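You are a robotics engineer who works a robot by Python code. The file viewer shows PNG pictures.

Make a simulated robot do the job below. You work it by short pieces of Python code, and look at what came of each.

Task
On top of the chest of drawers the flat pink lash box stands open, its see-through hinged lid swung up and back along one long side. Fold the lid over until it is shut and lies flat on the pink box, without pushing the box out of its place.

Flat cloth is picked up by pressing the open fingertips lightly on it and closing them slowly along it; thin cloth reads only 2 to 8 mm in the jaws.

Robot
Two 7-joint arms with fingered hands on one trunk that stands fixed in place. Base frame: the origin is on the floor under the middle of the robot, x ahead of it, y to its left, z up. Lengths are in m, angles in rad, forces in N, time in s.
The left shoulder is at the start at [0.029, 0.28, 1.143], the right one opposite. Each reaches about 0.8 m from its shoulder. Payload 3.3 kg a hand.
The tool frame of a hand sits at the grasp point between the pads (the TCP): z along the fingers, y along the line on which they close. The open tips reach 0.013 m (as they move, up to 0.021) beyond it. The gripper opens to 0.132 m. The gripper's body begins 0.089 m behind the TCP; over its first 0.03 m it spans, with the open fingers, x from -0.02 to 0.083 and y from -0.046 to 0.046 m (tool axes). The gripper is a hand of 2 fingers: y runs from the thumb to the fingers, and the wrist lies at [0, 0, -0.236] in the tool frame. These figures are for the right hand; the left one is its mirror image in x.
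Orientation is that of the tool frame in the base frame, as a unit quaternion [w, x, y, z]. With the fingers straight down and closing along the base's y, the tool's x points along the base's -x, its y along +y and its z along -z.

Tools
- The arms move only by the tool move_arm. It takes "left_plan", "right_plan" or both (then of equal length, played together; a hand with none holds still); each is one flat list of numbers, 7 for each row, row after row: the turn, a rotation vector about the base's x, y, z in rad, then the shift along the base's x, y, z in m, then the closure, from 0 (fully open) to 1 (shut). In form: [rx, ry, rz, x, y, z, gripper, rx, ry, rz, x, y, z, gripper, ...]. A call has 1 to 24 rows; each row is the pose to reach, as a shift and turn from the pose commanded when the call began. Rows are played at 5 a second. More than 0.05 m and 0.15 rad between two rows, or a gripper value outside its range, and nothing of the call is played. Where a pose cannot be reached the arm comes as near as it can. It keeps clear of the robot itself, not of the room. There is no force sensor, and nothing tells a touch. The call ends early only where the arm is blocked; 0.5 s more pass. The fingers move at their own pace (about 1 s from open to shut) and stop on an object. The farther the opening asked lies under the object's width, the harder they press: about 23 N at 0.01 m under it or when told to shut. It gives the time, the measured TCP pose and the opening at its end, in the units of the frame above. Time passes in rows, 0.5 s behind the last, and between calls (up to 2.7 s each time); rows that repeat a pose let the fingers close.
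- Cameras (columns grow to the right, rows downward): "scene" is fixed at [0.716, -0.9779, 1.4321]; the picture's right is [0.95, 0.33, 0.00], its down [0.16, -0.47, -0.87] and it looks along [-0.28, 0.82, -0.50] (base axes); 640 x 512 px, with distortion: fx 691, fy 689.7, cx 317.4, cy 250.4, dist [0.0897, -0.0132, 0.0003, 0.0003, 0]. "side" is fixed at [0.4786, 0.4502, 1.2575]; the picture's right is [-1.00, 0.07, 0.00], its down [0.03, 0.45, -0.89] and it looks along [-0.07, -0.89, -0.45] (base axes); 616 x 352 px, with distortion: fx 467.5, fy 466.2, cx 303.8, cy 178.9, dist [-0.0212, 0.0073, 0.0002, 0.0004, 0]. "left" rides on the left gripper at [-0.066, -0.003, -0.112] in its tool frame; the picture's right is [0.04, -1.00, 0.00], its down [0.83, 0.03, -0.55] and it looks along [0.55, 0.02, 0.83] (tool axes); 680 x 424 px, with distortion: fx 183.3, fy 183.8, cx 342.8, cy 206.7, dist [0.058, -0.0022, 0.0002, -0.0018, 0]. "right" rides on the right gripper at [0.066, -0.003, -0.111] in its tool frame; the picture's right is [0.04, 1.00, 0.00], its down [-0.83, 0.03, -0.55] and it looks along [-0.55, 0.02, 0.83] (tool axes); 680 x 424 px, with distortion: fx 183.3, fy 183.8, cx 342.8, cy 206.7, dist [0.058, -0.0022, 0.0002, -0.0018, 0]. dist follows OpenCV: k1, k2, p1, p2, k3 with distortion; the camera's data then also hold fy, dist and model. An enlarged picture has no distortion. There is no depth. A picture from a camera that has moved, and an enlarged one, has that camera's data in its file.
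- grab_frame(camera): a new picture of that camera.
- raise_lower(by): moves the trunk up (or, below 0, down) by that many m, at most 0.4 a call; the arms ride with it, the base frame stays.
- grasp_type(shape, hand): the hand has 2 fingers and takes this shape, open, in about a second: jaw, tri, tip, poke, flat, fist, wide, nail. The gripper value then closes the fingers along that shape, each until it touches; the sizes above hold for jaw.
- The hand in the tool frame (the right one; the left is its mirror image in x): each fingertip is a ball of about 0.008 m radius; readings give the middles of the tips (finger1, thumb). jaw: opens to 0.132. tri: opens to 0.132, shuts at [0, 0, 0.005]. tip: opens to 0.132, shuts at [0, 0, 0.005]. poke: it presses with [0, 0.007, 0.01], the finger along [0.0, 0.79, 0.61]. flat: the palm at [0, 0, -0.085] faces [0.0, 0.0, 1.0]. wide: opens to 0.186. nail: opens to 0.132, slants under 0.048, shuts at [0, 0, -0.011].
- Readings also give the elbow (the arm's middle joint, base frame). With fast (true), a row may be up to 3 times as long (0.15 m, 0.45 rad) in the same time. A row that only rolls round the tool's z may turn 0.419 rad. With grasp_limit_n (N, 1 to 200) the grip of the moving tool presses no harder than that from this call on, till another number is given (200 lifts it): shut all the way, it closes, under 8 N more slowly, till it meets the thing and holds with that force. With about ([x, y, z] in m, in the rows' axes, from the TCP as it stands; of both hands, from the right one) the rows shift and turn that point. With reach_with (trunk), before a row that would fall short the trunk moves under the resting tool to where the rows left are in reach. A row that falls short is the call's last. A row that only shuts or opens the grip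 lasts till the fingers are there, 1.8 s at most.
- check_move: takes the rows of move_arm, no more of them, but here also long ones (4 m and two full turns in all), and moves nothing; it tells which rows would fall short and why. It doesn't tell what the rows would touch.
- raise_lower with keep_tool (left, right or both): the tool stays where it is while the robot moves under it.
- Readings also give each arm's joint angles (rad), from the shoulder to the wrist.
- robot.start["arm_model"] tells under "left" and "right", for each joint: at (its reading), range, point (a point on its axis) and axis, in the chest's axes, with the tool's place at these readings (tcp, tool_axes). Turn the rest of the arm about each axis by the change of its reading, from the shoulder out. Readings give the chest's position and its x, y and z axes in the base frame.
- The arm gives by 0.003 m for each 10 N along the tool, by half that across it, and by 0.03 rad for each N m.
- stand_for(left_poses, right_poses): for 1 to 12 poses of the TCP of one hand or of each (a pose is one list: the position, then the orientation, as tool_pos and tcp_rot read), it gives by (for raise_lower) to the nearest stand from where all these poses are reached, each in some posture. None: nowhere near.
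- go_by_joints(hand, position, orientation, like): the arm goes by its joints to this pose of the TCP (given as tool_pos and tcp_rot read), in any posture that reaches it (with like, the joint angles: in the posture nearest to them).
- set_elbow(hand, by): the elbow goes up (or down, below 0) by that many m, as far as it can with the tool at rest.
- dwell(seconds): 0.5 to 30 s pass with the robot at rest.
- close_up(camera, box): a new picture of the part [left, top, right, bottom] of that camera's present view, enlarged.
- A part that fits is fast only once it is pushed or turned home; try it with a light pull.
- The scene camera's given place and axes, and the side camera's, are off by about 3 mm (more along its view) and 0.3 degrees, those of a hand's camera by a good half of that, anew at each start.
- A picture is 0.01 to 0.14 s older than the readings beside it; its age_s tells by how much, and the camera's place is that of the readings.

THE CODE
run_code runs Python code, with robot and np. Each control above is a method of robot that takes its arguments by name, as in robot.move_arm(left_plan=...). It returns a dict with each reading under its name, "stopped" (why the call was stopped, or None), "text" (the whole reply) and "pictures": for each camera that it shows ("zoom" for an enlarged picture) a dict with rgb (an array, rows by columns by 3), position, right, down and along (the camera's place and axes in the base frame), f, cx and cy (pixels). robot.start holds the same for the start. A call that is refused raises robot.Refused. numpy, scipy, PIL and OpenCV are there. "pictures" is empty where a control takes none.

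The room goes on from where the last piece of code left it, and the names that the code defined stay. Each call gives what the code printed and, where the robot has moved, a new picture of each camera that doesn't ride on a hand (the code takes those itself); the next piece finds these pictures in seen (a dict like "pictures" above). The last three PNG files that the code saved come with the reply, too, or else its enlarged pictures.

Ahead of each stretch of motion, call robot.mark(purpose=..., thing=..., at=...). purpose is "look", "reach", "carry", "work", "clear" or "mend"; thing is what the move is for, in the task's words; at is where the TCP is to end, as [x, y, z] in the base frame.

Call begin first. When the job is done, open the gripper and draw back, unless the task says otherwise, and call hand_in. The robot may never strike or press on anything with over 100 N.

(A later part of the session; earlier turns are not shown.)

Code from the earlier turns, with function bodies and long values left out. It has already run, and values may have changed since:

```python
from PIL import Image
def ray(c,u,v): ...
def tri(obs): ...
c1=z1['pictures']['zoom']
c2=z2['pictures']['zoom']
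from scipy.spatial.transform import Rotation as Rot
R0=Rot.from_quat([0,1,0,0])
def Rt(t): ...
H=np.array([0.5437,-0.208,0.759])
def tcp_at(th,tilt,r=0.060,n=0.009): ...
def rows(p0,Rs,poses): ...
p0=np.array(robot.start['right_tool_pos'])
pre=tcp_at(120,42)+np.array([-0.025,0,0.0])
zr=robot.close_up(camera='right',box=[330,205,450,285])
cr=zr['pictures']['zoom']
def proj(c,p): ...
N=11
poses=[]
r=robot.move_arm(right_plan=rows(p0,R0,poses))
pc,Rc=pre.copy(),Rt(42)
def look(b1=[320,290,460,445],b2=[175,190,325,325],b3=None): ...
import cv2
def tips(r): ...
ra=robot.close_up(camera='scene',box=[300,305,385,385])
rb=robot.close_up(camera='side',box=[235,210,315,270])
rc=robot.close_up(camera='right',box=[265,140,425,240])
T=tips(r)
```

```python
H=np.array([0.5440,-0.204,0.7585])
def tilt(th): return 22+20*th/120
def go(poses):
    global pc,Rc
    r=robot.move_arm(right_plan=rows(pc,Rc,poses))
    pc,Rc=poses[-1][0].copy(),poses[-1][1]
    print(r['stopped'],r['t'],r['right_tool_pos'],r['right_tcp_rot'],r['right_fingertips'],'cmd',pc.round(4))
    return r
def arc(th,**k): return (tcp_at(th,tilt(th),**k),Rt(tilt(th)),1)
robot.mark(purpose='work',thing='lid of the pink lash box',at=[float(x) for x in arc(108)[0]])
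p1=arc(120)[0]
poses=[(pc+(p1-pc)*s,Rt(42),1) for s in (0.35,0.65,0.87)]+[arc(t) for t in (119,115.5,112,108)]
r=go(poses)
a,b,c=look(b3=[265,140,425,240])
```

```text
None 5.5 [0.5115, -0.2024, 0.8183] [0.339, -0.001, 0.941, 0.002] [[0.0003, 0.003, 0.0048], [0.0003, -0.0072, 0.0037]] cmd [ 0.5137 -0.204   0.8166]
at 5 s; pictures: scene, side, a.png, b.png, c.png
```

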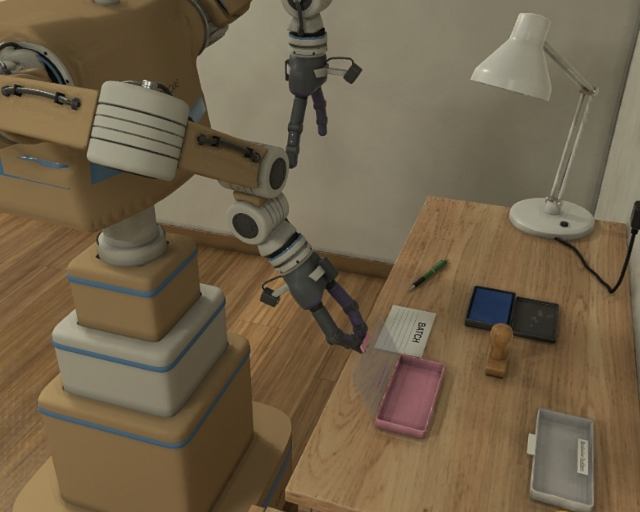

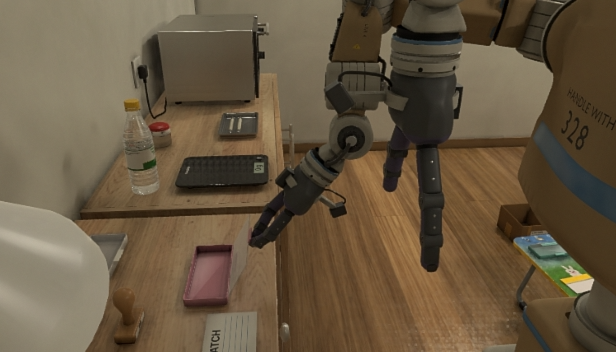

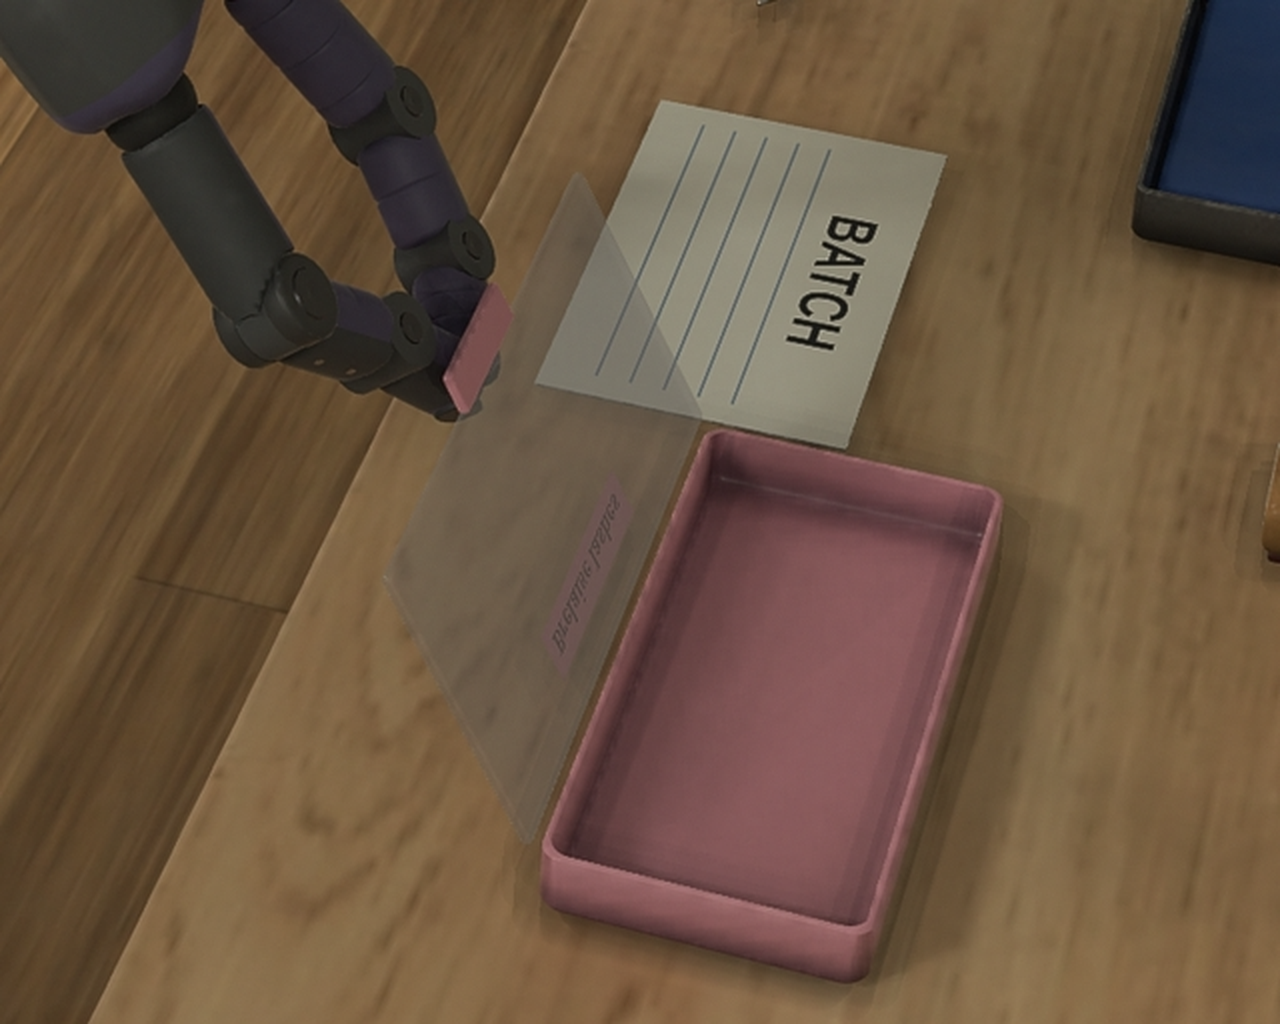

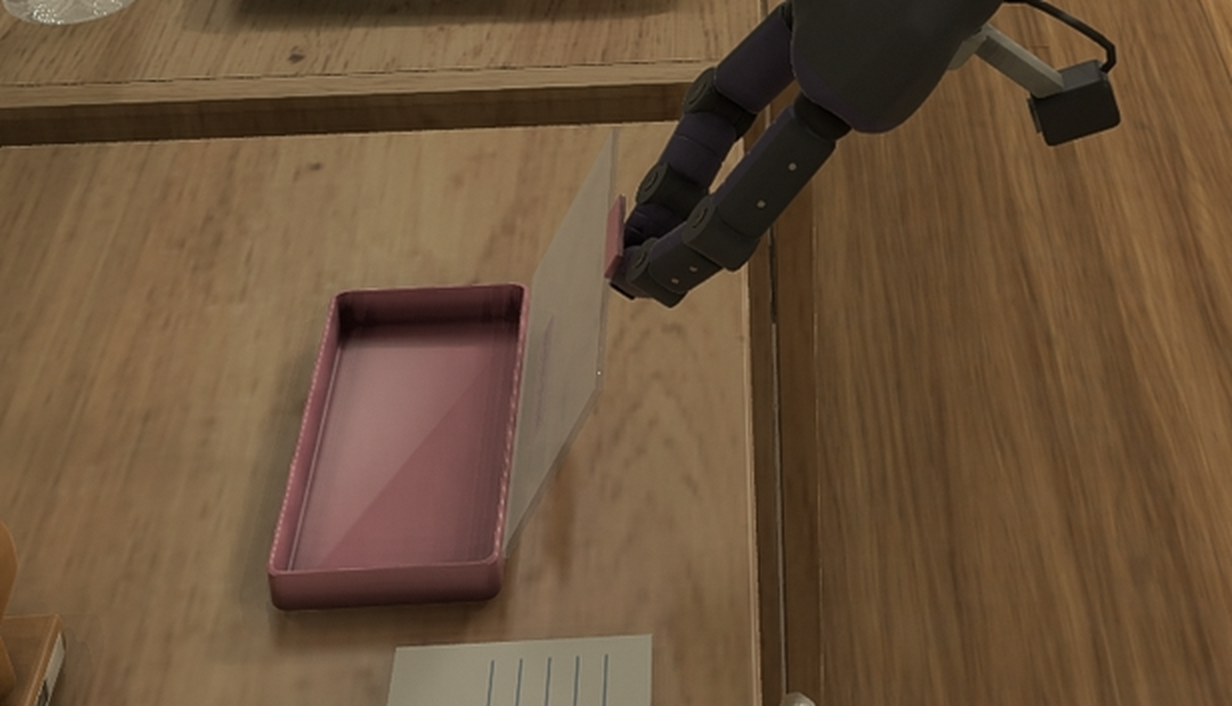

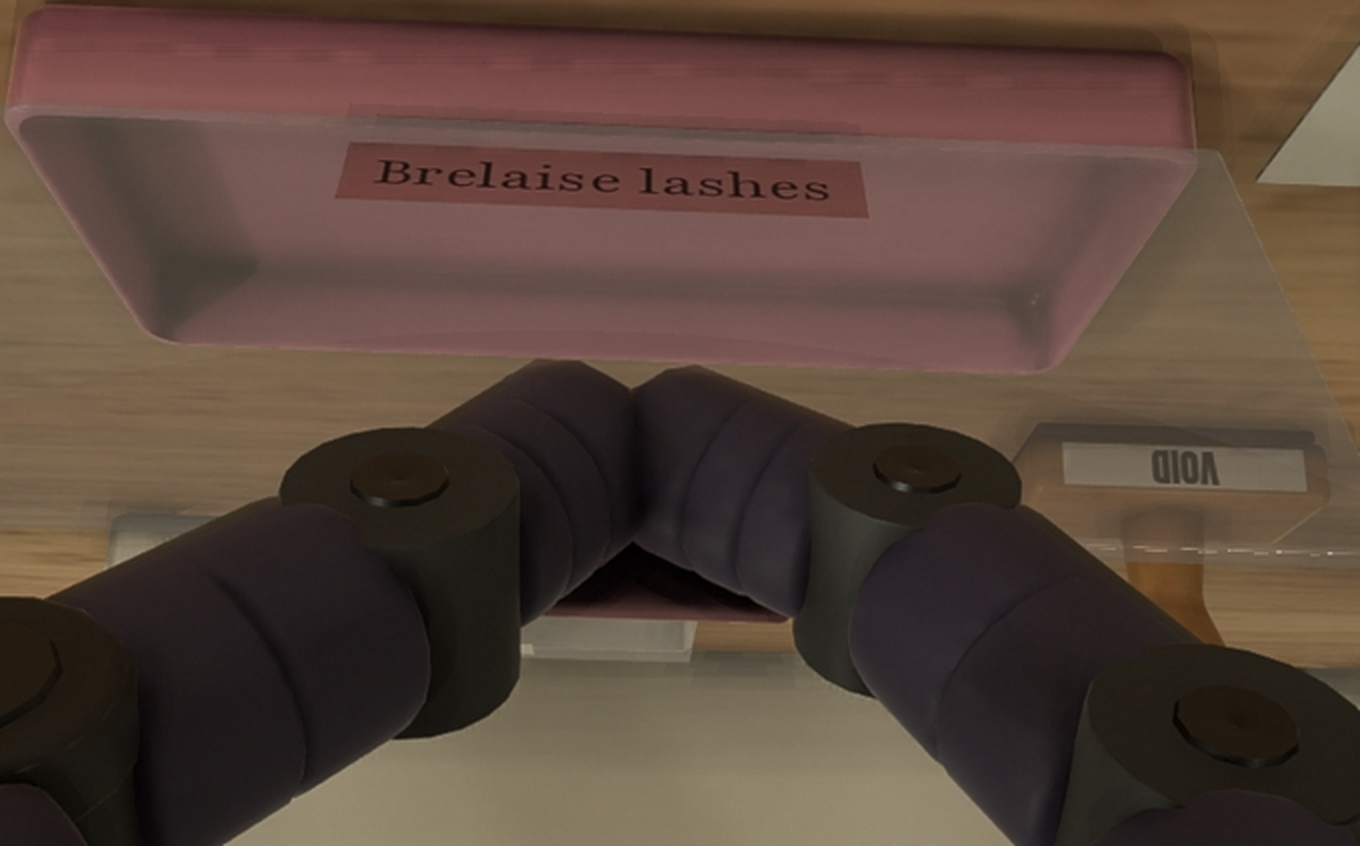

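```python
def q2(R):
    q=R.as_quat();return [float(q[3]),float(q[0]),float(q[1]),float(q[2])]
h=lambda u,v:((u-0.5)/2,(v-0.5)/2)
P={'box +y-x':((707,427),(504,558)),'box +y+x':((1005,490),(268,571)),'box -y+x':((869,935),(333,292)),'box -y-x':((539,848),(528,283)),
'lid +y top':((579,172),(598,375)),'lid -y top':((384,579),(613,128)),'lid +y bot':((703,415),(506,548)),'lid -y bot':((528,842),(533,278))}
for k,(u,v) in P.items():
    p,e=tri([(a,*h(*u)),(b,*h(*v))]);print(k,p.round(4),np.round(e,4))
def Rl(slope,yaw=0,flip=False):
    s=np.radians(slope)
    z=np.array([0,-np.cos(s),-np.sin(s)])
    x=np.array([0,np.sin(s),-np.cos(s)])   # left camera on tool -x: on top
    if flip: x=-x
    y=np.cross(z,x)
    return Rot.from_rotvec([0,0,np.radians(yaw)])*Rot.from_matrix(np.c_[x,y,z])
rp=[list(map(float,arc(t)[0]))+q2(arc(t)[1]) for t in (108,60,0)]
for yaw in (0,15,30,45,60):
  for sl in (20,35,50):
    try:
        o=robot.stand_for(left_poses=[[0.592,-0.147,0.752]+q2(Rl(sl,yaw))],right_poses=rp)
        print(yaw,sl,o['text'])
    except Exception as e: print(yaw,sl,e)
```

```text
box +y-x [ 0.5577 -0.1341  0.7577] [0.0028 0.0028]
box +y+x [ 0.6281 -0.1343  0.7574] [0.0022 0.0022]
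box -y+x [ 0.6272 -0.2824  0.7566] [0.0014 0.0014]
box -y-x [ 0.5578 -0.281   0.7577] [0.0013 0.0013]
lid +y top [ 0.5249 -0.1352  0.8236] [0.002 0.002]
lid -y top [ 0.5236 -0.2816  0.8205] [0.0006 0.0006]
lid +y bot [ 0.5567 -0.1345  0.7613] [0.0026 0.0026]
lid -y bot [ 0.5558 -0.2817  0.7593] [0.0011 0.0011]
0 20 by: None
0 35 by: None
0 50 by: None
15 20 by: -0.3
15 35 by: -0.3
15 50 by: None
30 20 by: -0.3
30 35 by: -0.3
30 50 by: None
45 20 by: -0.3
45 35 by: -0.3
45 50 by: None
60 20 by: -0.3
60 35 by: -0.3
60 50 by: None
at 5 s; pictures: scene, side
```

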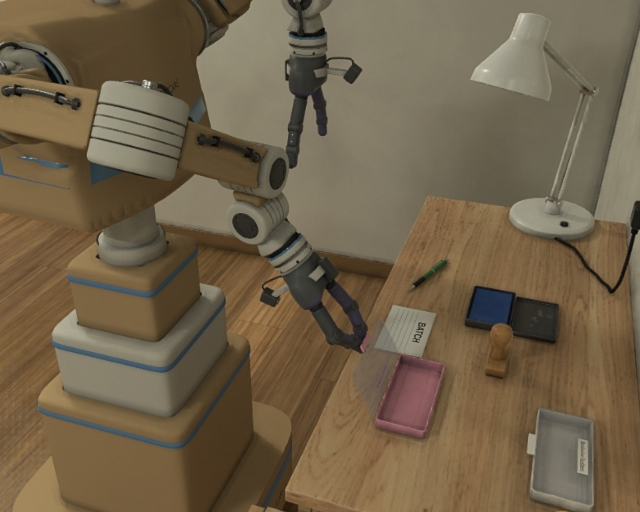

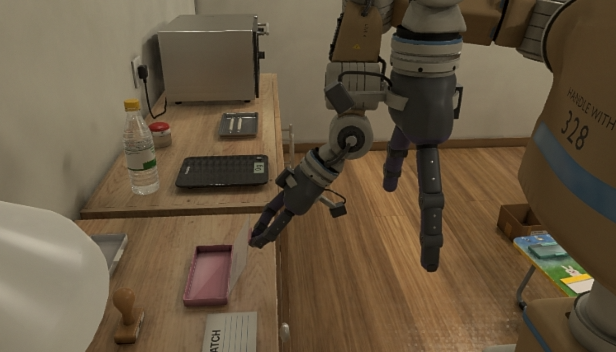

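```python
for yaw in (0,5,10,15,20,30,45):
  out=[]
  for sl in (15,25,30,35,40,45):
    o=robot.stand_for(left_poses=[[0.592,-0.152,0.752]+q2(Rl(sl,yaw))])
    o2=robot.stand_for(left_poses=[[0.592,-0.152,0.752]+q2(Rl(sl,yaw))],right_poses=rp)
    out.append((sl,o['by'],o2['by']))
  print(yaw,out)
S=seen['scene'];D=seen['side']
def und(c,u,v):
    K=np.array([[c['f'],0,c['cx']],[0,c['fy'],c['cy']],[0,0,1]])
    return cv2.undistortPoints(np.array([[[u,v]]],float),K,c['dist'],P=K)[0,0]
def onz(c,u,v,z):
    d=ray(c,*und(c,u,v));return (c['position']+d*(z-c['position'][2])/d[2]).round(3)
print('stamp top',tri([(S,*und(S,501,326)),(D,*und(D,123,289))]))
for k,uv in dict(lampbase=(551,222),pen1=(412,288),pen2=(447,262),ink1=(466,325),ink2=(474,293),ink3=(557,343),stampfl=(485,375),stampbl=(488,358),edge1=(286,492),edge2=(427,197),card1=(392,306),card2=(436,313)).items(): print(k,onz(S,*uv,0.742))
for y in (0.05,0.1,0.15,0.2,0.25,0.3):
    d=ray(S,*und(S,472,78));p=S['position']+d*(y-S['position'][1])/d[1];print('shade',p.round(3),proj(D,p).round(0))
```

```text
0 [(15, None, None), (25, None, None), (30, None, None), (35, None, None), (40, None, None), (45, None, None)]
5 [(15, -0.4, None), (25, -0.4, None), (30, None, None), (35, None, None), (40, None, None), (45, None, None)]
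10 [(15, -0.4, -0.3), (25, -0.4, -0.3), (30, -0.4, -0.3), (35, None, None), (40, None, None), (45, None, None)]
15 [(15, -0.4, -0.3), (25, -0.4, -0.3), (30, -0.4, -0.3), (35, -0.3, -0.3), (40, None, None), (45, None, None)]
20 [(15, -0.4, -0.3), (25, -0.4, -0.3), (30, -0.4, -0.3), (35, -0.3, -0.3), (40, -0.3, -0.3), (45, None, None)]
30 [(15, -0.4, -0.3), (25, -0.4, -0.3), (30, -0.3, -0.3), (35, -0.3, -0.3), (40, -0.3, -0.3), (45, -0.4, None)]
45 [(15, -0.3, -0.3), (25, -0.4, -0.3), (30, -0.3, -0.3), (35, -0.3, -0.3), (40, -0.3, -0.3), (45, None, None)]
stamp top (array([ 0.69913946, -0.09306839,  0.81687536]), [np.float64(0.0012816172532992185), np.float64(0.0012816172532992736)])
lampbase [0.757 0.432 0.742]
pen1 [0.534 0.081 0.742]
pen2 [0.578 0.194 0.742]
ink1 [ 0.643 -0.001  0.742]
ink2 [0.642 0.102 0.742]
ink3 [ 0.787 -0.002  0.742]
stampfl [ 0.689 -0.12   0.742]
stampbl [ 0.688 -0.077  0.742]
edge1 [ 0.484 -0.424  0.742]
edge2 [0.484 0.471 0.742]
card1 [0.513 0.013 0.742]
card2 [0.59  0.017 0.742]
shade [0.601 0.05  1.142] [126.  95.]
shade [0.595 0.1   1.128] [120. 131.]
shade [0.59  0.15  1.114] [112. 176.]
shade [0.584 0.2   1.1  ] [102. 232.]
shade [0.579 0.25  1.086] [ 88. 305.]
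shade [0.573 0.3   1.072] [ 70. 405.]
at 5 s; pictures: scene, side
```

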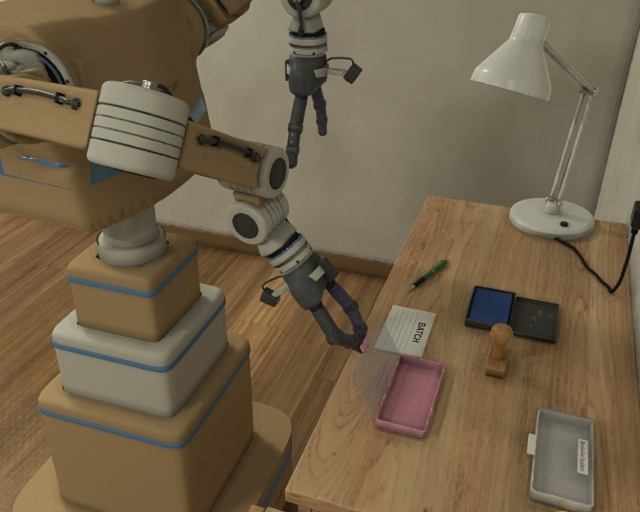

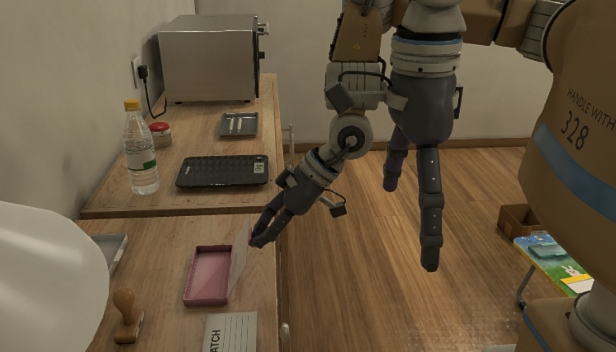

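```python
from scipy.optimize import least_squares
AM=robot.start['arm_model']
def fk(hand,q,cp,cA):
    m=AM[hand];R=np.eye(3);t=np.zeros(3);pts=[]
    for i in range(7):
        p=np.array(m['point'][i]);ax=np.array(m['axis'][i]);ax=ax/np.linalg.norm(ax)
        pts.append(R@p+t)
        Ri=Rot.from_rotvec(ax*(q[i]-m['at'][i])).as_matrix()
        t=t+R@(p-Ri@p);R=R@Ri
    C=np.array(cA).T
    return cp+C@(R@np.array(m['tcp'])+t),C@R@np.array(m['tool_axes']).T,[cp+C@p for p in pts]
def ik(hand,p,R,q0,cp,cA):
    lo,hi=np.array(AM[hand]['range']).T
    def f(q):
        pp,RR,_=fk(hand,q,cp,cA)
        return np.r_[(pp-p)*10,(Rot.from_matrix(RR)*R.inv()).as_rotvec(),0.003*(q-q0)]
    s=least_squares(f,np.clip(q0,lo+1e-3,hi-1e-3),bounds=(lo,hi))
    return s.x,np.linalg.norm(s.fun[:3])/10,np.linalg.norm(s.fun[3:6])
cp=np.array(r['chest position']);cA=r['chest axes']
ql=np.array(r['left_joint angles'])
print(fk('left',ql,cp,cA)[0],r['left_tool_pos'])
pl=np.array(robot.start['left_tool_pos'])
RL=Rl(28,15)
preL=np.array([0.535,-0.045,0.85])
q,e1,e2=ik('left',preL,RL,ql,cp,cA);print(q.round(2),e1,e2,fk('left',q,cp,cA)[2][3].round(3))
for dx in (0,0.03,0.06):
  for yaw,sl in ((10,25),(15,22),(15,28),(20,28)):
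    c2p=cp+[dx,0,-0.3]
    q1,e1,e2=ik('left',np.array([0.592,-0.152,0.752]),Rl(sl,yaw),q,c2p,cA);print(dx,yaw,sl,q1.round(2),round(e1,4),round(e2,3),fk('left',q1,c2p,cA)[2][3].round(3))
from scipy.spatial.transform import Slerp
sl=Slerp([0,1],Rot.concatenate([R0,RL]))
print((RL*R0.inv()).magnitude())
poses=[(pl+(preL-pl)*s,sl(s),0.25) for s in np.linspace(0,1,15)[1:]]
print(robot.check_move(left_plan=rows(pl,R0,poses))['text'])
print(robot.check_move(left_plan=rows(pl,R0,poses+[(np.array([0.592,-0.152,0.752]),RL,0.25)]))['text'])
```

```text
[0.34051244 0.04704538 1.01008229] [0.3429, 0.0457, 1.0073]
[ 1.57  0.16 -2.34  1.12  0.31  0.32 -3.  ] 7.043211710450387e-07 3.906982514488899e-05 [0.319 0.308 1.111]
0 10 25 [ 1.67 -0.32 -2.06  0.2   0.    0.93 -2.86] 0.0013 0.027 [0.299 0.165 0.847]
0 15 22 [ 1.75 -0.16 -2.12  0.6   0.12  0.63 -2.73] 0.0 0.0 [0.313 0.21  0.869]
0 15 28 [ 1.78 -0.25 -2.17  0.45  0.05  0.76 -2.69] 0.0 0.0 [0.305 0.187 0.874]
0 20 28 [ 1.86 -0.17 -2.17  0.71  0.01  0.54 -2.65] 0.0 0.0 [0.308 0.207 0.898]
0.03 10 25 [ 1.82 -0.12 -2.14  0.74  0.13  0.65 -2.73] 0.0 0.0 [0.343 0.223 0.888]
0.03 15 22 [ 1.85 -0.05 -2.13  0.94  0.13  0.43 -2.72] 0.0 0.0 [0.345 0.243 0.897]
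0.03 15 28 [ 1.9  -0.1  -2.17  0.88  0.05  0.52 -2.68] 0.0 0.0 [0.34  0.227 0.911]
0.03 20 28 [ 1.94 -0.08 -2.15  1.01 -0.01  0.37 -2.64] 0.0 0.0 [0.338 0.234 0.923]
0.06 10 25 [ 1.9  -0.03 -2.15  1.03  0.13  0.48 -2.73] 0.0 0.0 [0.372 0.249 0.913]
0.06 15 22 [ 1.91  0.02 -2.13  1.18  0.12  0.29 -2.73] 0.0 0.0 [0.373 0.262 0.915]
0.06 15 28 [ 1.97 -0.03 -2.15  1.12  0.03  0.37 -2.67] 0.0 0.0 [0.367 0.248 0.931]
0.06 20 28 [ 2.   -0.02 -2.13  1.22 -0.03  0.23 -2.63] 0.0 0.0 [0.365 0.251 0.94 ]
1.645967707670478
every row is in reach
left fingertips at the last pose, as now bent (base frame): [[0.606, -0.028, 0.849], [0.462, -0.067, 0.849]]
left hand would fall short: row 15 (row 15: joint 7 at its end (1 is at the shoulder); short by 0.074 m and 0.0 rad; the last pose is in reach with the trunk moved by -0.15 m; with reach_with the robot looks for a place from which the rows are in reach)
left fingertips at the last pose, as now bent (base frame): [[0.663, -0.135, 0.751], [0.519, -0.174, 0.751]]
at 5 s; pictures: scene, side
```

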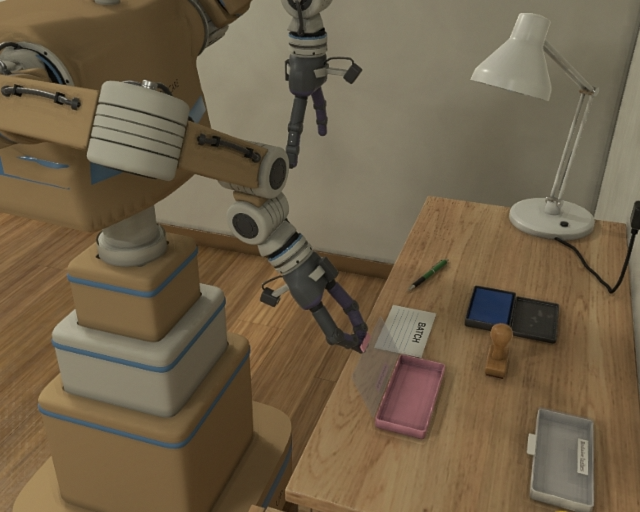

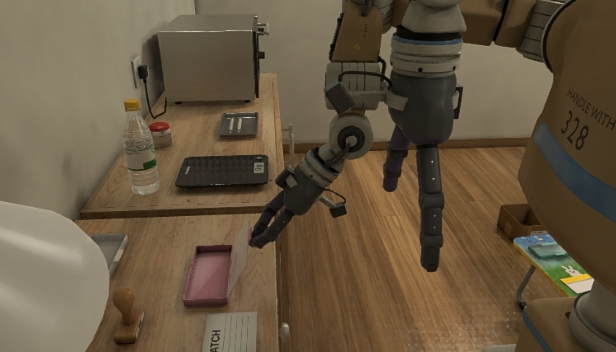

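```python
robot.mark(purpose='mend',thing='pink lash box (slid 13 mm; hold it with the left hand)',at=[float(x) for x in preL])
N=15
ss=[(0.6*s+0.4*(3*s*s-2*s**3)) for s in np.linspace(0,1,N+1)[1:]]
LP=[(pl+(preL-pl)*s,sl(s),0.25*min(1,2*s)) for s in ss]
back=pc+np.array([-0.016,0,-0.004])
RP=[(pc+(back-pc)*min(1,(i+1)/4),Rc,1) for i in range(N)]
r=robot.move_arm(left_plan=rows(pl,R0,LP),right_plan=rows(pc,Rc,RP))
pc=back;plc,Rlc=preL.copy(),RL
print(r['text'])
if r['stopped'] is None:
    r=robot.raise_lower(by=-0.25,keep_tool='both')
    print(r['text'])
```

```text
t: 9.5
left_tool_pos: [0.533, -0.0427, 0.8527]
left_tcp_rot: [0.406, 0.521, 0.682, -0.315]
left_width: 0.0984
left_shape: jaw
left_fingertips: [[0.0002, 0.0568, 0.0048], [-0.0001, -0.0585, 0.0042]]
left_joint angles: [1.592, 0.202, -2.306, 1.192, 0.262, 0.302, -3.035]
left_elbow: [0.3213, 0.32, 1.1169]
right_tool_pos: [0.4966, -0.2031, 0.814]
right_tcp_rot: [0.339, -0.001, 0.941, 0.003]
right_width: 0.0
right_shape: jaw
right_fingertips: [[0.0003, 0.003, 0.0048], [0.0003, -0.0072, 0.0037]]
right_joint angles: [1.777, 0.422, -2.15, 1.955, -0.953, -0.737, 1.44]
right_elbow: [0.305, -0.3802, 1.1737]
left joints allow a turn about the tool's z of: [0.175, -6.283]
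right joints allow a turn about the tool's z of: [1.745, -4.538]
trunk travel left (down, up): [-0.425, 0.336]
chest position: [0.0143, -0.0009, 1.1406]
chest axes: [[0.9989, 0.0, -0.0472], [0.0, 1.0, 0.0003], [0.0472, -0.0003, 0.9989]]
t: 14.2
left_tool_pos: [0.5338, -0.0423, 0.8534]
left_tcp_rot: [0.407, 0.52, 0.682, -0.315]
left_width: 0.0984
left_shape: jaw
left_fingertips: [[0.0002, 0.0568, 0.0048], [-0.0001, -0.0585, 0.0042]]
left_joint angles: [2.379, 0.353, -2.168, 1.576, 0.009, 0.365, -2.693]
left_elbow: [0.3067, 0.3574, 1.0392]
right_tool_pos: [0.4967, -0.2028, 0.8141]
right_tcp_rot: [0.339, -0.001, 0.941, 0.003]
right_width: 0.0
right_shape: jaw
right_fingertips: [[0.0003, 0.003, 0.0048], [0.0003, -0.0072, 0.0037]]
right_joint angles: [2.539, 0.517, -1.765, 2.143, -1.4, -0.049, 1.618]
right_elbow: [0.2641, -0.4007, 1.0683]
trunk travel left (down, up): [-0.175, 0.586]
chest position: [0.0488, 0.0002, 0.8954]
chest axes: [[0.9763, 0.0001, -0.2162], [0.0, 1.0, 0.0003], [0.2162, -0.0003, 0.9763]]
at 14 s; pictures: scene, side
```

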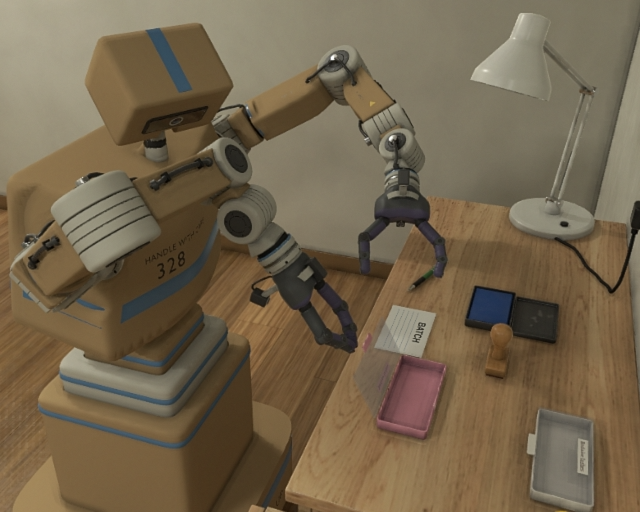

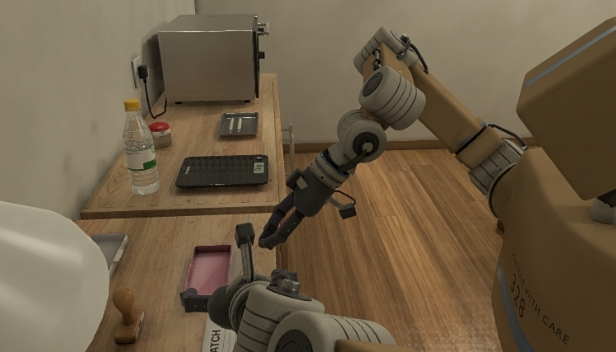

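```python
def save(x,n,g=0.8,pts=(),balls=()):
    im=cv2.resize(x['rgb'],None,fx=2,fy=2,interpolation=cv2.INTER_CUBIC)
    im=(255*(im/255.)**g).astype(np.uint8)
    for t in balls:
        p=proj(x,t)*2+0.5;rad=2*x['f']*0.008/((t-x['position'])@x['along'])
        cv2.circle(im,tuple(int(round(k)) for k in p),int(rad),(0,255,0),1)
    for t in pts:
        p=proj(x,t)*2+0.5
        cv2.circle(im,tuple(int(round(k)) for k in p),3,(255,255,0),1)
    Image.fromarray(im).save(n+'.png')
cu=lambda cam,box: robot.close_up(camera=cam,box=box)['pictures']['zoom']
lf=robot.grab_frame(camera='left')['pictures']['left']
corners=[np.array([x,y,0.7568]) for x in (0.5577,0.6277) for y in (-0.1345,-0.2825)]
uv=np.array([proj(lf,p) for p in corners]);print(uv)
a=cu('scene',[320,290,460,445]);l=cu('left',[int(uv[:,0].min()-50),int(uv[:,1].min()-40),int(uv[:,0].max()+40),int(uv[:,1].max()+25)])
save(a,'a',pts=corners);save(l,'b',pts=corners);save(lf,'c')
for yaw,s_ in ((0,25),(5,25),(10,25),(10,30),(15,28)):
    print(yaw,s_,robot.check_move(left_plan=rows(plc,Rlc,[(np.array([0.593,-0.11,0.772]),Rl(s_,yaw),0.25),(np.array([0.593,-0.150,0.752]),Rl(s_,yaw),0.25)]))['text'])
print(robot.check_move(right_plan=rows(pc,Rc,[arc(t) for t in np.linspace(118,0,9)]))['text'])
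```

```text
[[344.27255955 176.10030683]
 [364.09965012 111.24982852]
 [298.0783714  167.81583154]
 [326.53643131 106.55865385]]
0 25 left hand would fall short: row 2 (row 2: joint 7 at its end (1 is at the shoulder); short by 0.012 m and 0.0 rad; the last pose is in reach with the trunk moved by -0.05 m; with reach_with the robot looks for a place from which the rows are in reach)
left fingertips at the last pose, as now bent (base frame): [[0.649, -0.152, 0.753], [0.534, -0.152, 0.754]]
5 25 every row is in reach
left fingertips at the last pose, as now bent (base frame): [[0.649, -0.147, 0.753], [0.534, -0.157, 0.754]]
10 25 every row is in reach
left fingertips at the last pose, as now bent (base frame): [[0.649, -0.142, 0.753], [0.535, -0.162, 0.754]]
10 30 every row is in reach
left fingertips at the last pose, as now bent (base frame): [[0.649, -0.142, 0.753], [0.535, -0.161, 0.753]]
15 28 every row is in reach
left fingertips at the last pose, as now bent (base frame): [[0.648, -0.137, 0.753], [0.537, -0.166, 0.753]]
every row is in reach
right fingertips at the last pose, as now bent (base frame): [[0.602, -0.2, 0.769], [0.602, -0.21, 0.77]]
at 14 s; pictures: scene, side, a.png, b.png, c.png
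```

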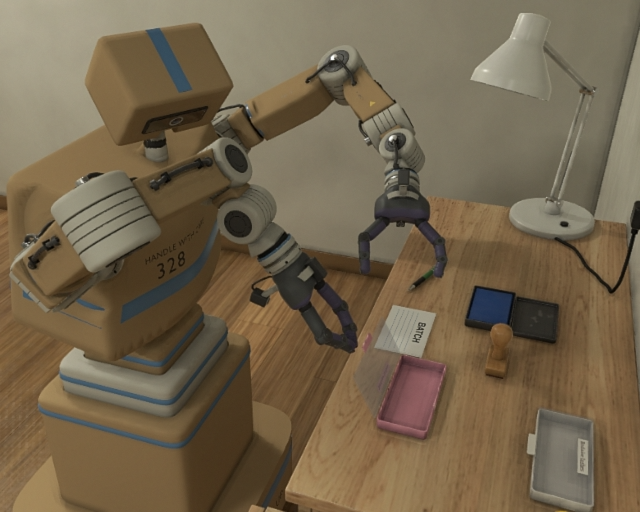

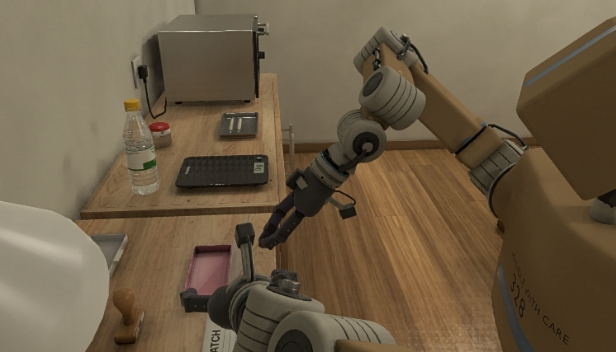

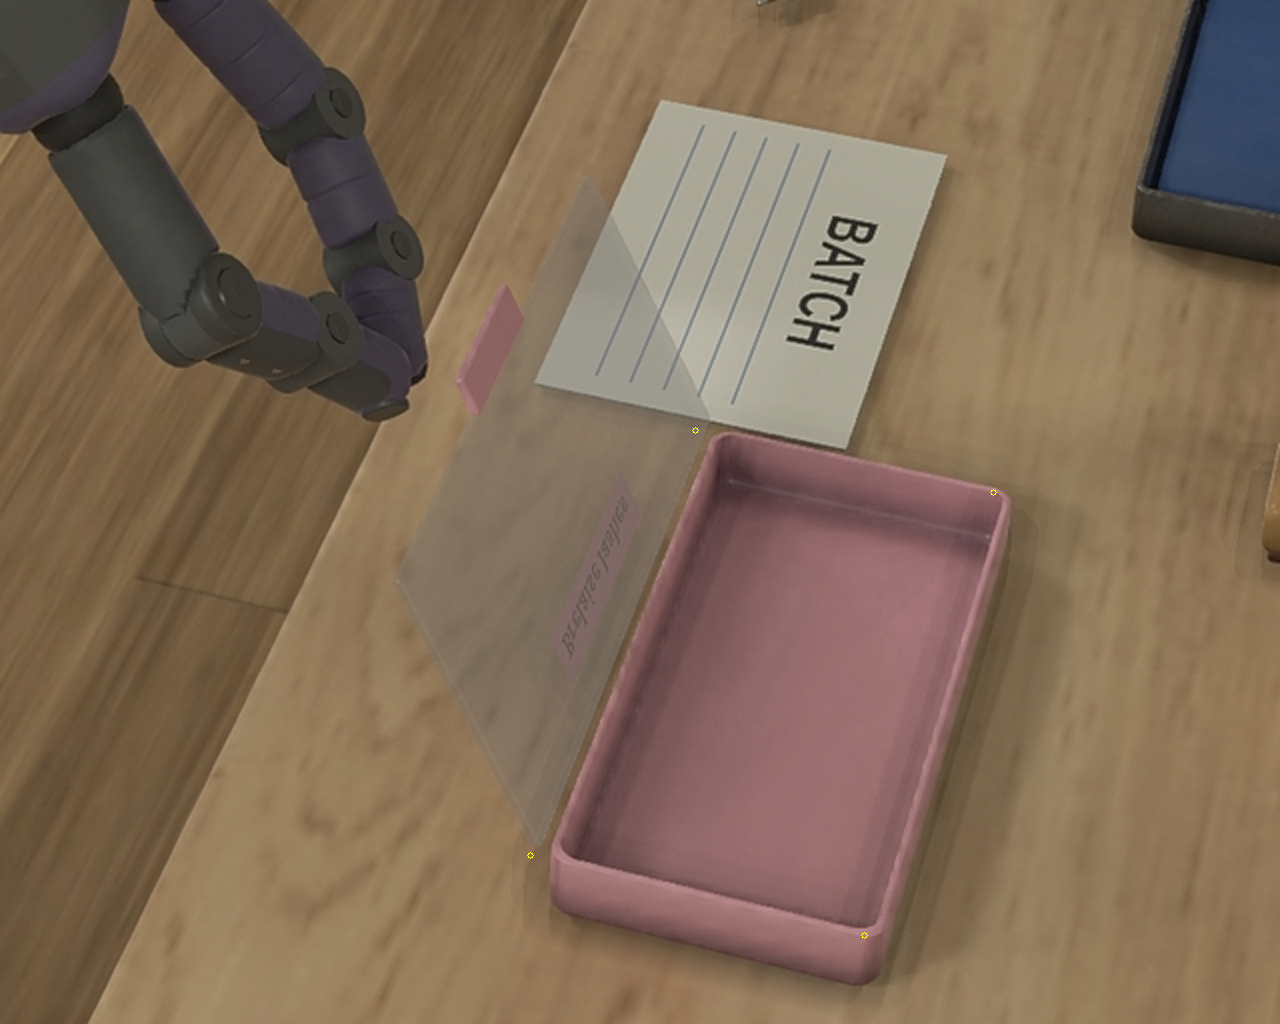

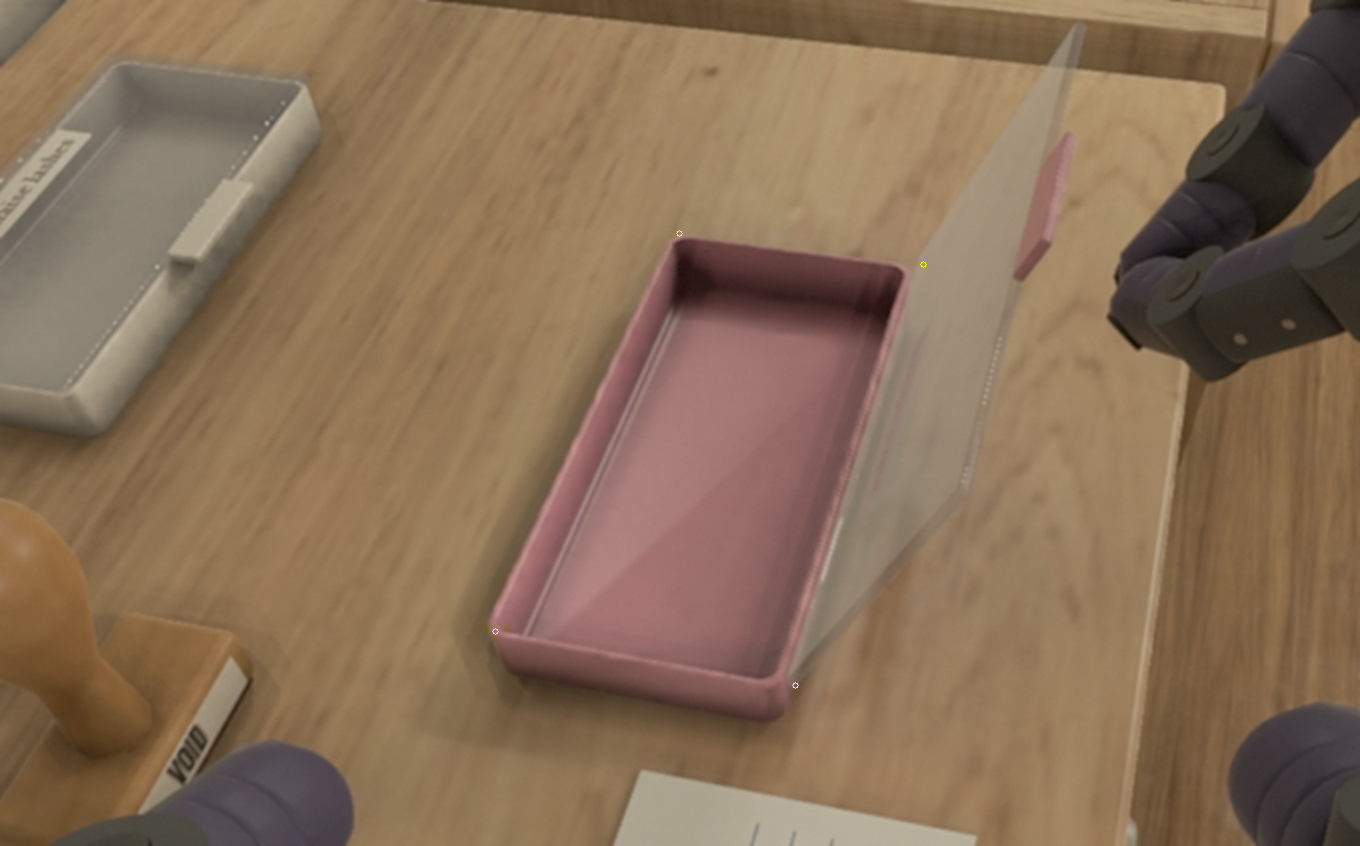

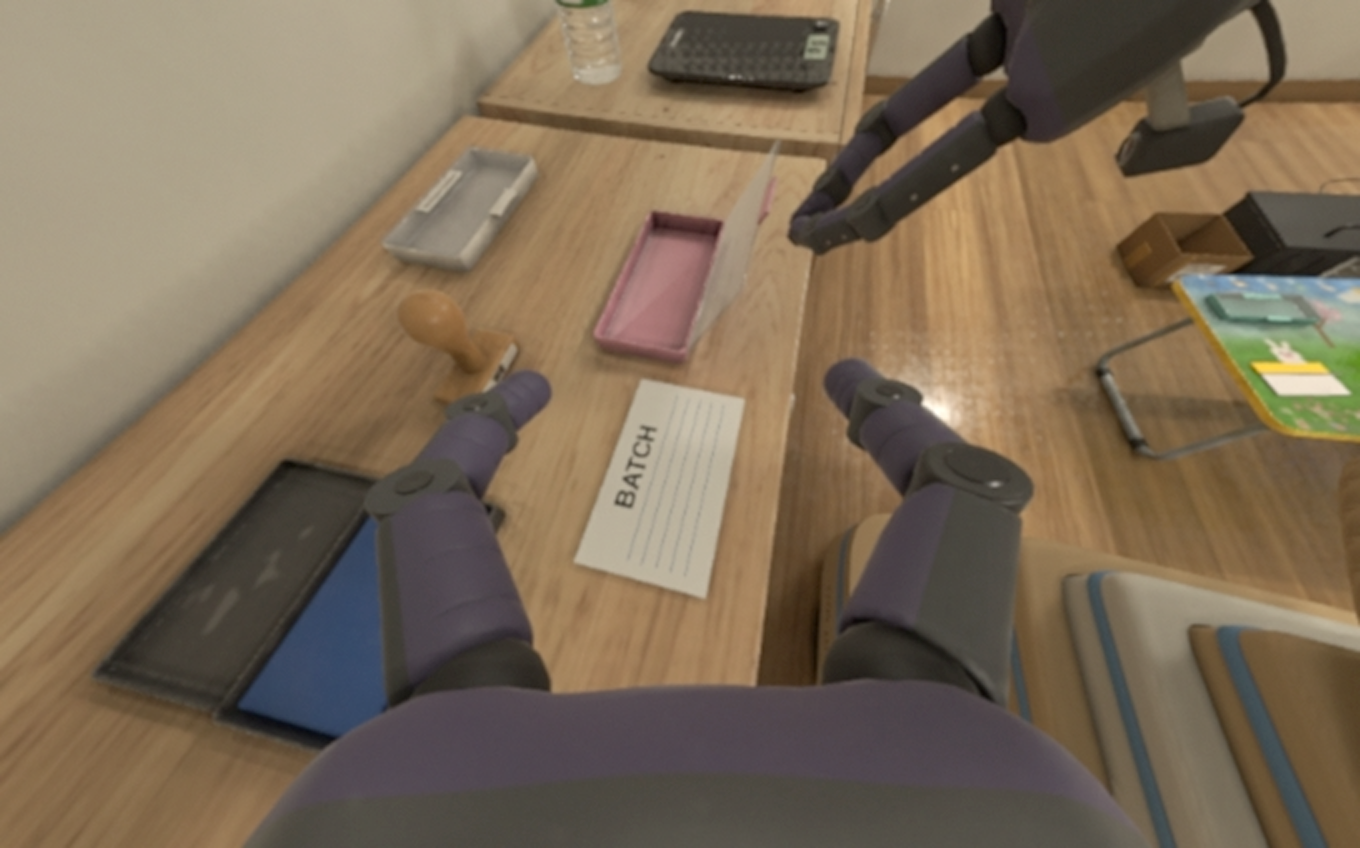

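```python
print('card a',tri([(c1,245,157),(c2,372,313),(l,*h(976,835))]))
print('card b',tri([(c1,416,192),(c2,227,320),(l,*h(641,771))]))
print('card a',tri([(c1,245,157),(l,*h(976,835))]),tri([(c1,416,192),(l,*h(641,771))]))
P={'box +y-x':((716,429),(789,681)),'box +y+x':((1014,493),(486,630)),'box -y+x':((880,938),(676,236)),'box -y-x':((549,851),(910,265)),
'lid +y top':((587,176),(965,487)),'lid -y top':((396,581),(1078,23)),'lid +y bot':((711,418),(794,672)),'lid -y bot':((538,845),(918,260))}
for k,(u,v) in P.items():
    p,e=tri([(a,*h(*u)),(l,*h(*v))]);print(k,p.round(4),np.round(e,4))
# wall height from the scene view: bottom of the near wall
print(proj(a,[0.5945,-0.2825,0.7568])*2,proj(a,[0.5945,-0.2825,0.742])*2)
```

```text
card a (array([ 0.51259771, -0.11323536,  0.74360158]), [np.float64(0.0021610068379125554), np.float64(0.0024593655050124627), np.float64(0.0005765060947702536)])
card b (array([ 0.58842798, -0.11326213,  0.7438195 ]), [np.float64(0.00182170015126126), np.float64(0.0015600477806984397), np.float64(0.000290735158576966)])
card a (array([ 0.51387423, -0.11338685,  0.74392198]), [np.float64(0.0009552070588510811), np.float64(0.0009552070588511064)]) (array([ 0.58923637, -0.1132614 ,  0.74381635]), [np.float64(0.001038033794205238), np.float64(0.0010380337942049996)])
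box +y-x [ 0.5608 -0.1343  0.7577] [0.0018 0.0018]
box +y+x [ 0.6311 -0.1342  0.7568] [0.0013 0.0013]
box -y+x [ 0.6298 -0.2821  0.756 ] [0.0011 0.0011]
box -y-x [ 0.5611 -0.2806  0.7572] [0. 0.]
lid +y top [ 0.5273 -0.1323  0.8208] [0.0009 0.0009]
lid -y top [ 0.5266 -0.2805  0.8198] [0.0001 0.0001]
lid +y bot [ 0.5595 -0.1345  0.7608] [0.0017 0.0017]
lid -y bot [ 0.559  -0.281   0.7586] [0.0001 0.0001]
[703.59818539 895.88717139] [699.36227085 948.96874215]
at 14 s; pictures: none, as the robot has not moved
```

```python
def meas(r,hand):
    q=r[hand+'_tcp_rot'];return np.array(r[hand+'_tool_pos']),Rot.from_quat([q[1],q[2],q[3],q[0]])
def tips(r,hand):
    p,R=meas(r,hand);return [p+R.apply(t) for t in r[hand+'_fingertips']]
plc,Rlc=meas(r,'left');pc,Rc=meas(r,'right')
RG=Rl(28,10);sl=Slerp([0,1],Rot.concatenate([Rlc,RG]))
way=[[0.541,-0.049,0.842],[0.554,-0.058,0.820],[0.568,-0.069,0.798],[0.580,-0.082,0.779],[0.588,-0.096,0.766],[0.591,-0.110,0.760],[0.592,-0.124,0.757],[0.593,-0.136,0.7555],[0.5935,-0.144,0.755],[0.594,-0.147,0.755]]
LP=[(np.array(w),sl(min(1,(i+1)/5)),0.25+0.05*min(1,(i+1)/4)) for i,w in enumerate(way)]
chk=robot.check_move(left_plan=rows(plc,Rlc,LP))['text'];print(chk)
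if 'every row' in chk:
    robot.mark(purpose='reach',thing='pink lash box (left end, to hold it)',at=way[-1])
    r=robot.move_arm(left_plan=rows(plc,Rlc,LP));plc,Rlc=LP[-1][0],RG
    print(r['text']);print(np.round(tips(r,'left'),4))
    a=cu('scene',[340,300,470,400]);l=cu('left',[235,95,455,245])
    save(a,'a');save(l,'b',balls=tips(r,'left'))
```

```text
every row is in reach
left fingertips at the last pose, as now bent (base frame): [[0.651, -0.142, 0.753], [0.537, -0.161, 0.753]]
t: 16.9
left_tool_pos: [0.5942, -0.1493, 0.7549]
left_tcp_rot: [0.395, 0.551, 0.657, -0.329]
left_width: 0.0907
left_shape: jaw
left_fingertips: [[-0.0002, 0.0541, 0.0051], [0.0, -0.0551, 0.0049]]
left_joint angles: [1.962, -0.103, -2.161, 0.808, 0.084, 0.595, -2.798]
left_elbow: [0.3454, 0.2268, 0.9279]
right_tool_pos: [0.4965, -0.2031, 0.8139]
right_tcp_rot: [0.339, 0.0, 0.941, 0.002]
right_width: 0.0
right_shape: jaw
right_fingertips: [[0.0003, 0.003, 0.0048], [0.0003, -0.0072, 0.0037]]
right_joint angles: [2.539, 0.515, -1.765, 2.145, -1.401, -0.047, 1.621]
right_elbow: [0.261, -0.3988, 1.0741]
left joints allow a turn about the tool's z of: [0.524, -3.316]
trunk travel left (down, up): [-0.175, 0.586]
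chest position: [0.0491, -0.0008, 0.8945]
chest axes: [[0.9763, 0.0002, -0.2166], [0.0, 1.0, 0.001], [0.2166, -0.001, 0.9763]]
[[ 0.6483 -0.1443  0.7528]
 [ 0.5407 -0.1632  0.7524]]
at 17 s; pictures: scene, side, a.png, b.png
```

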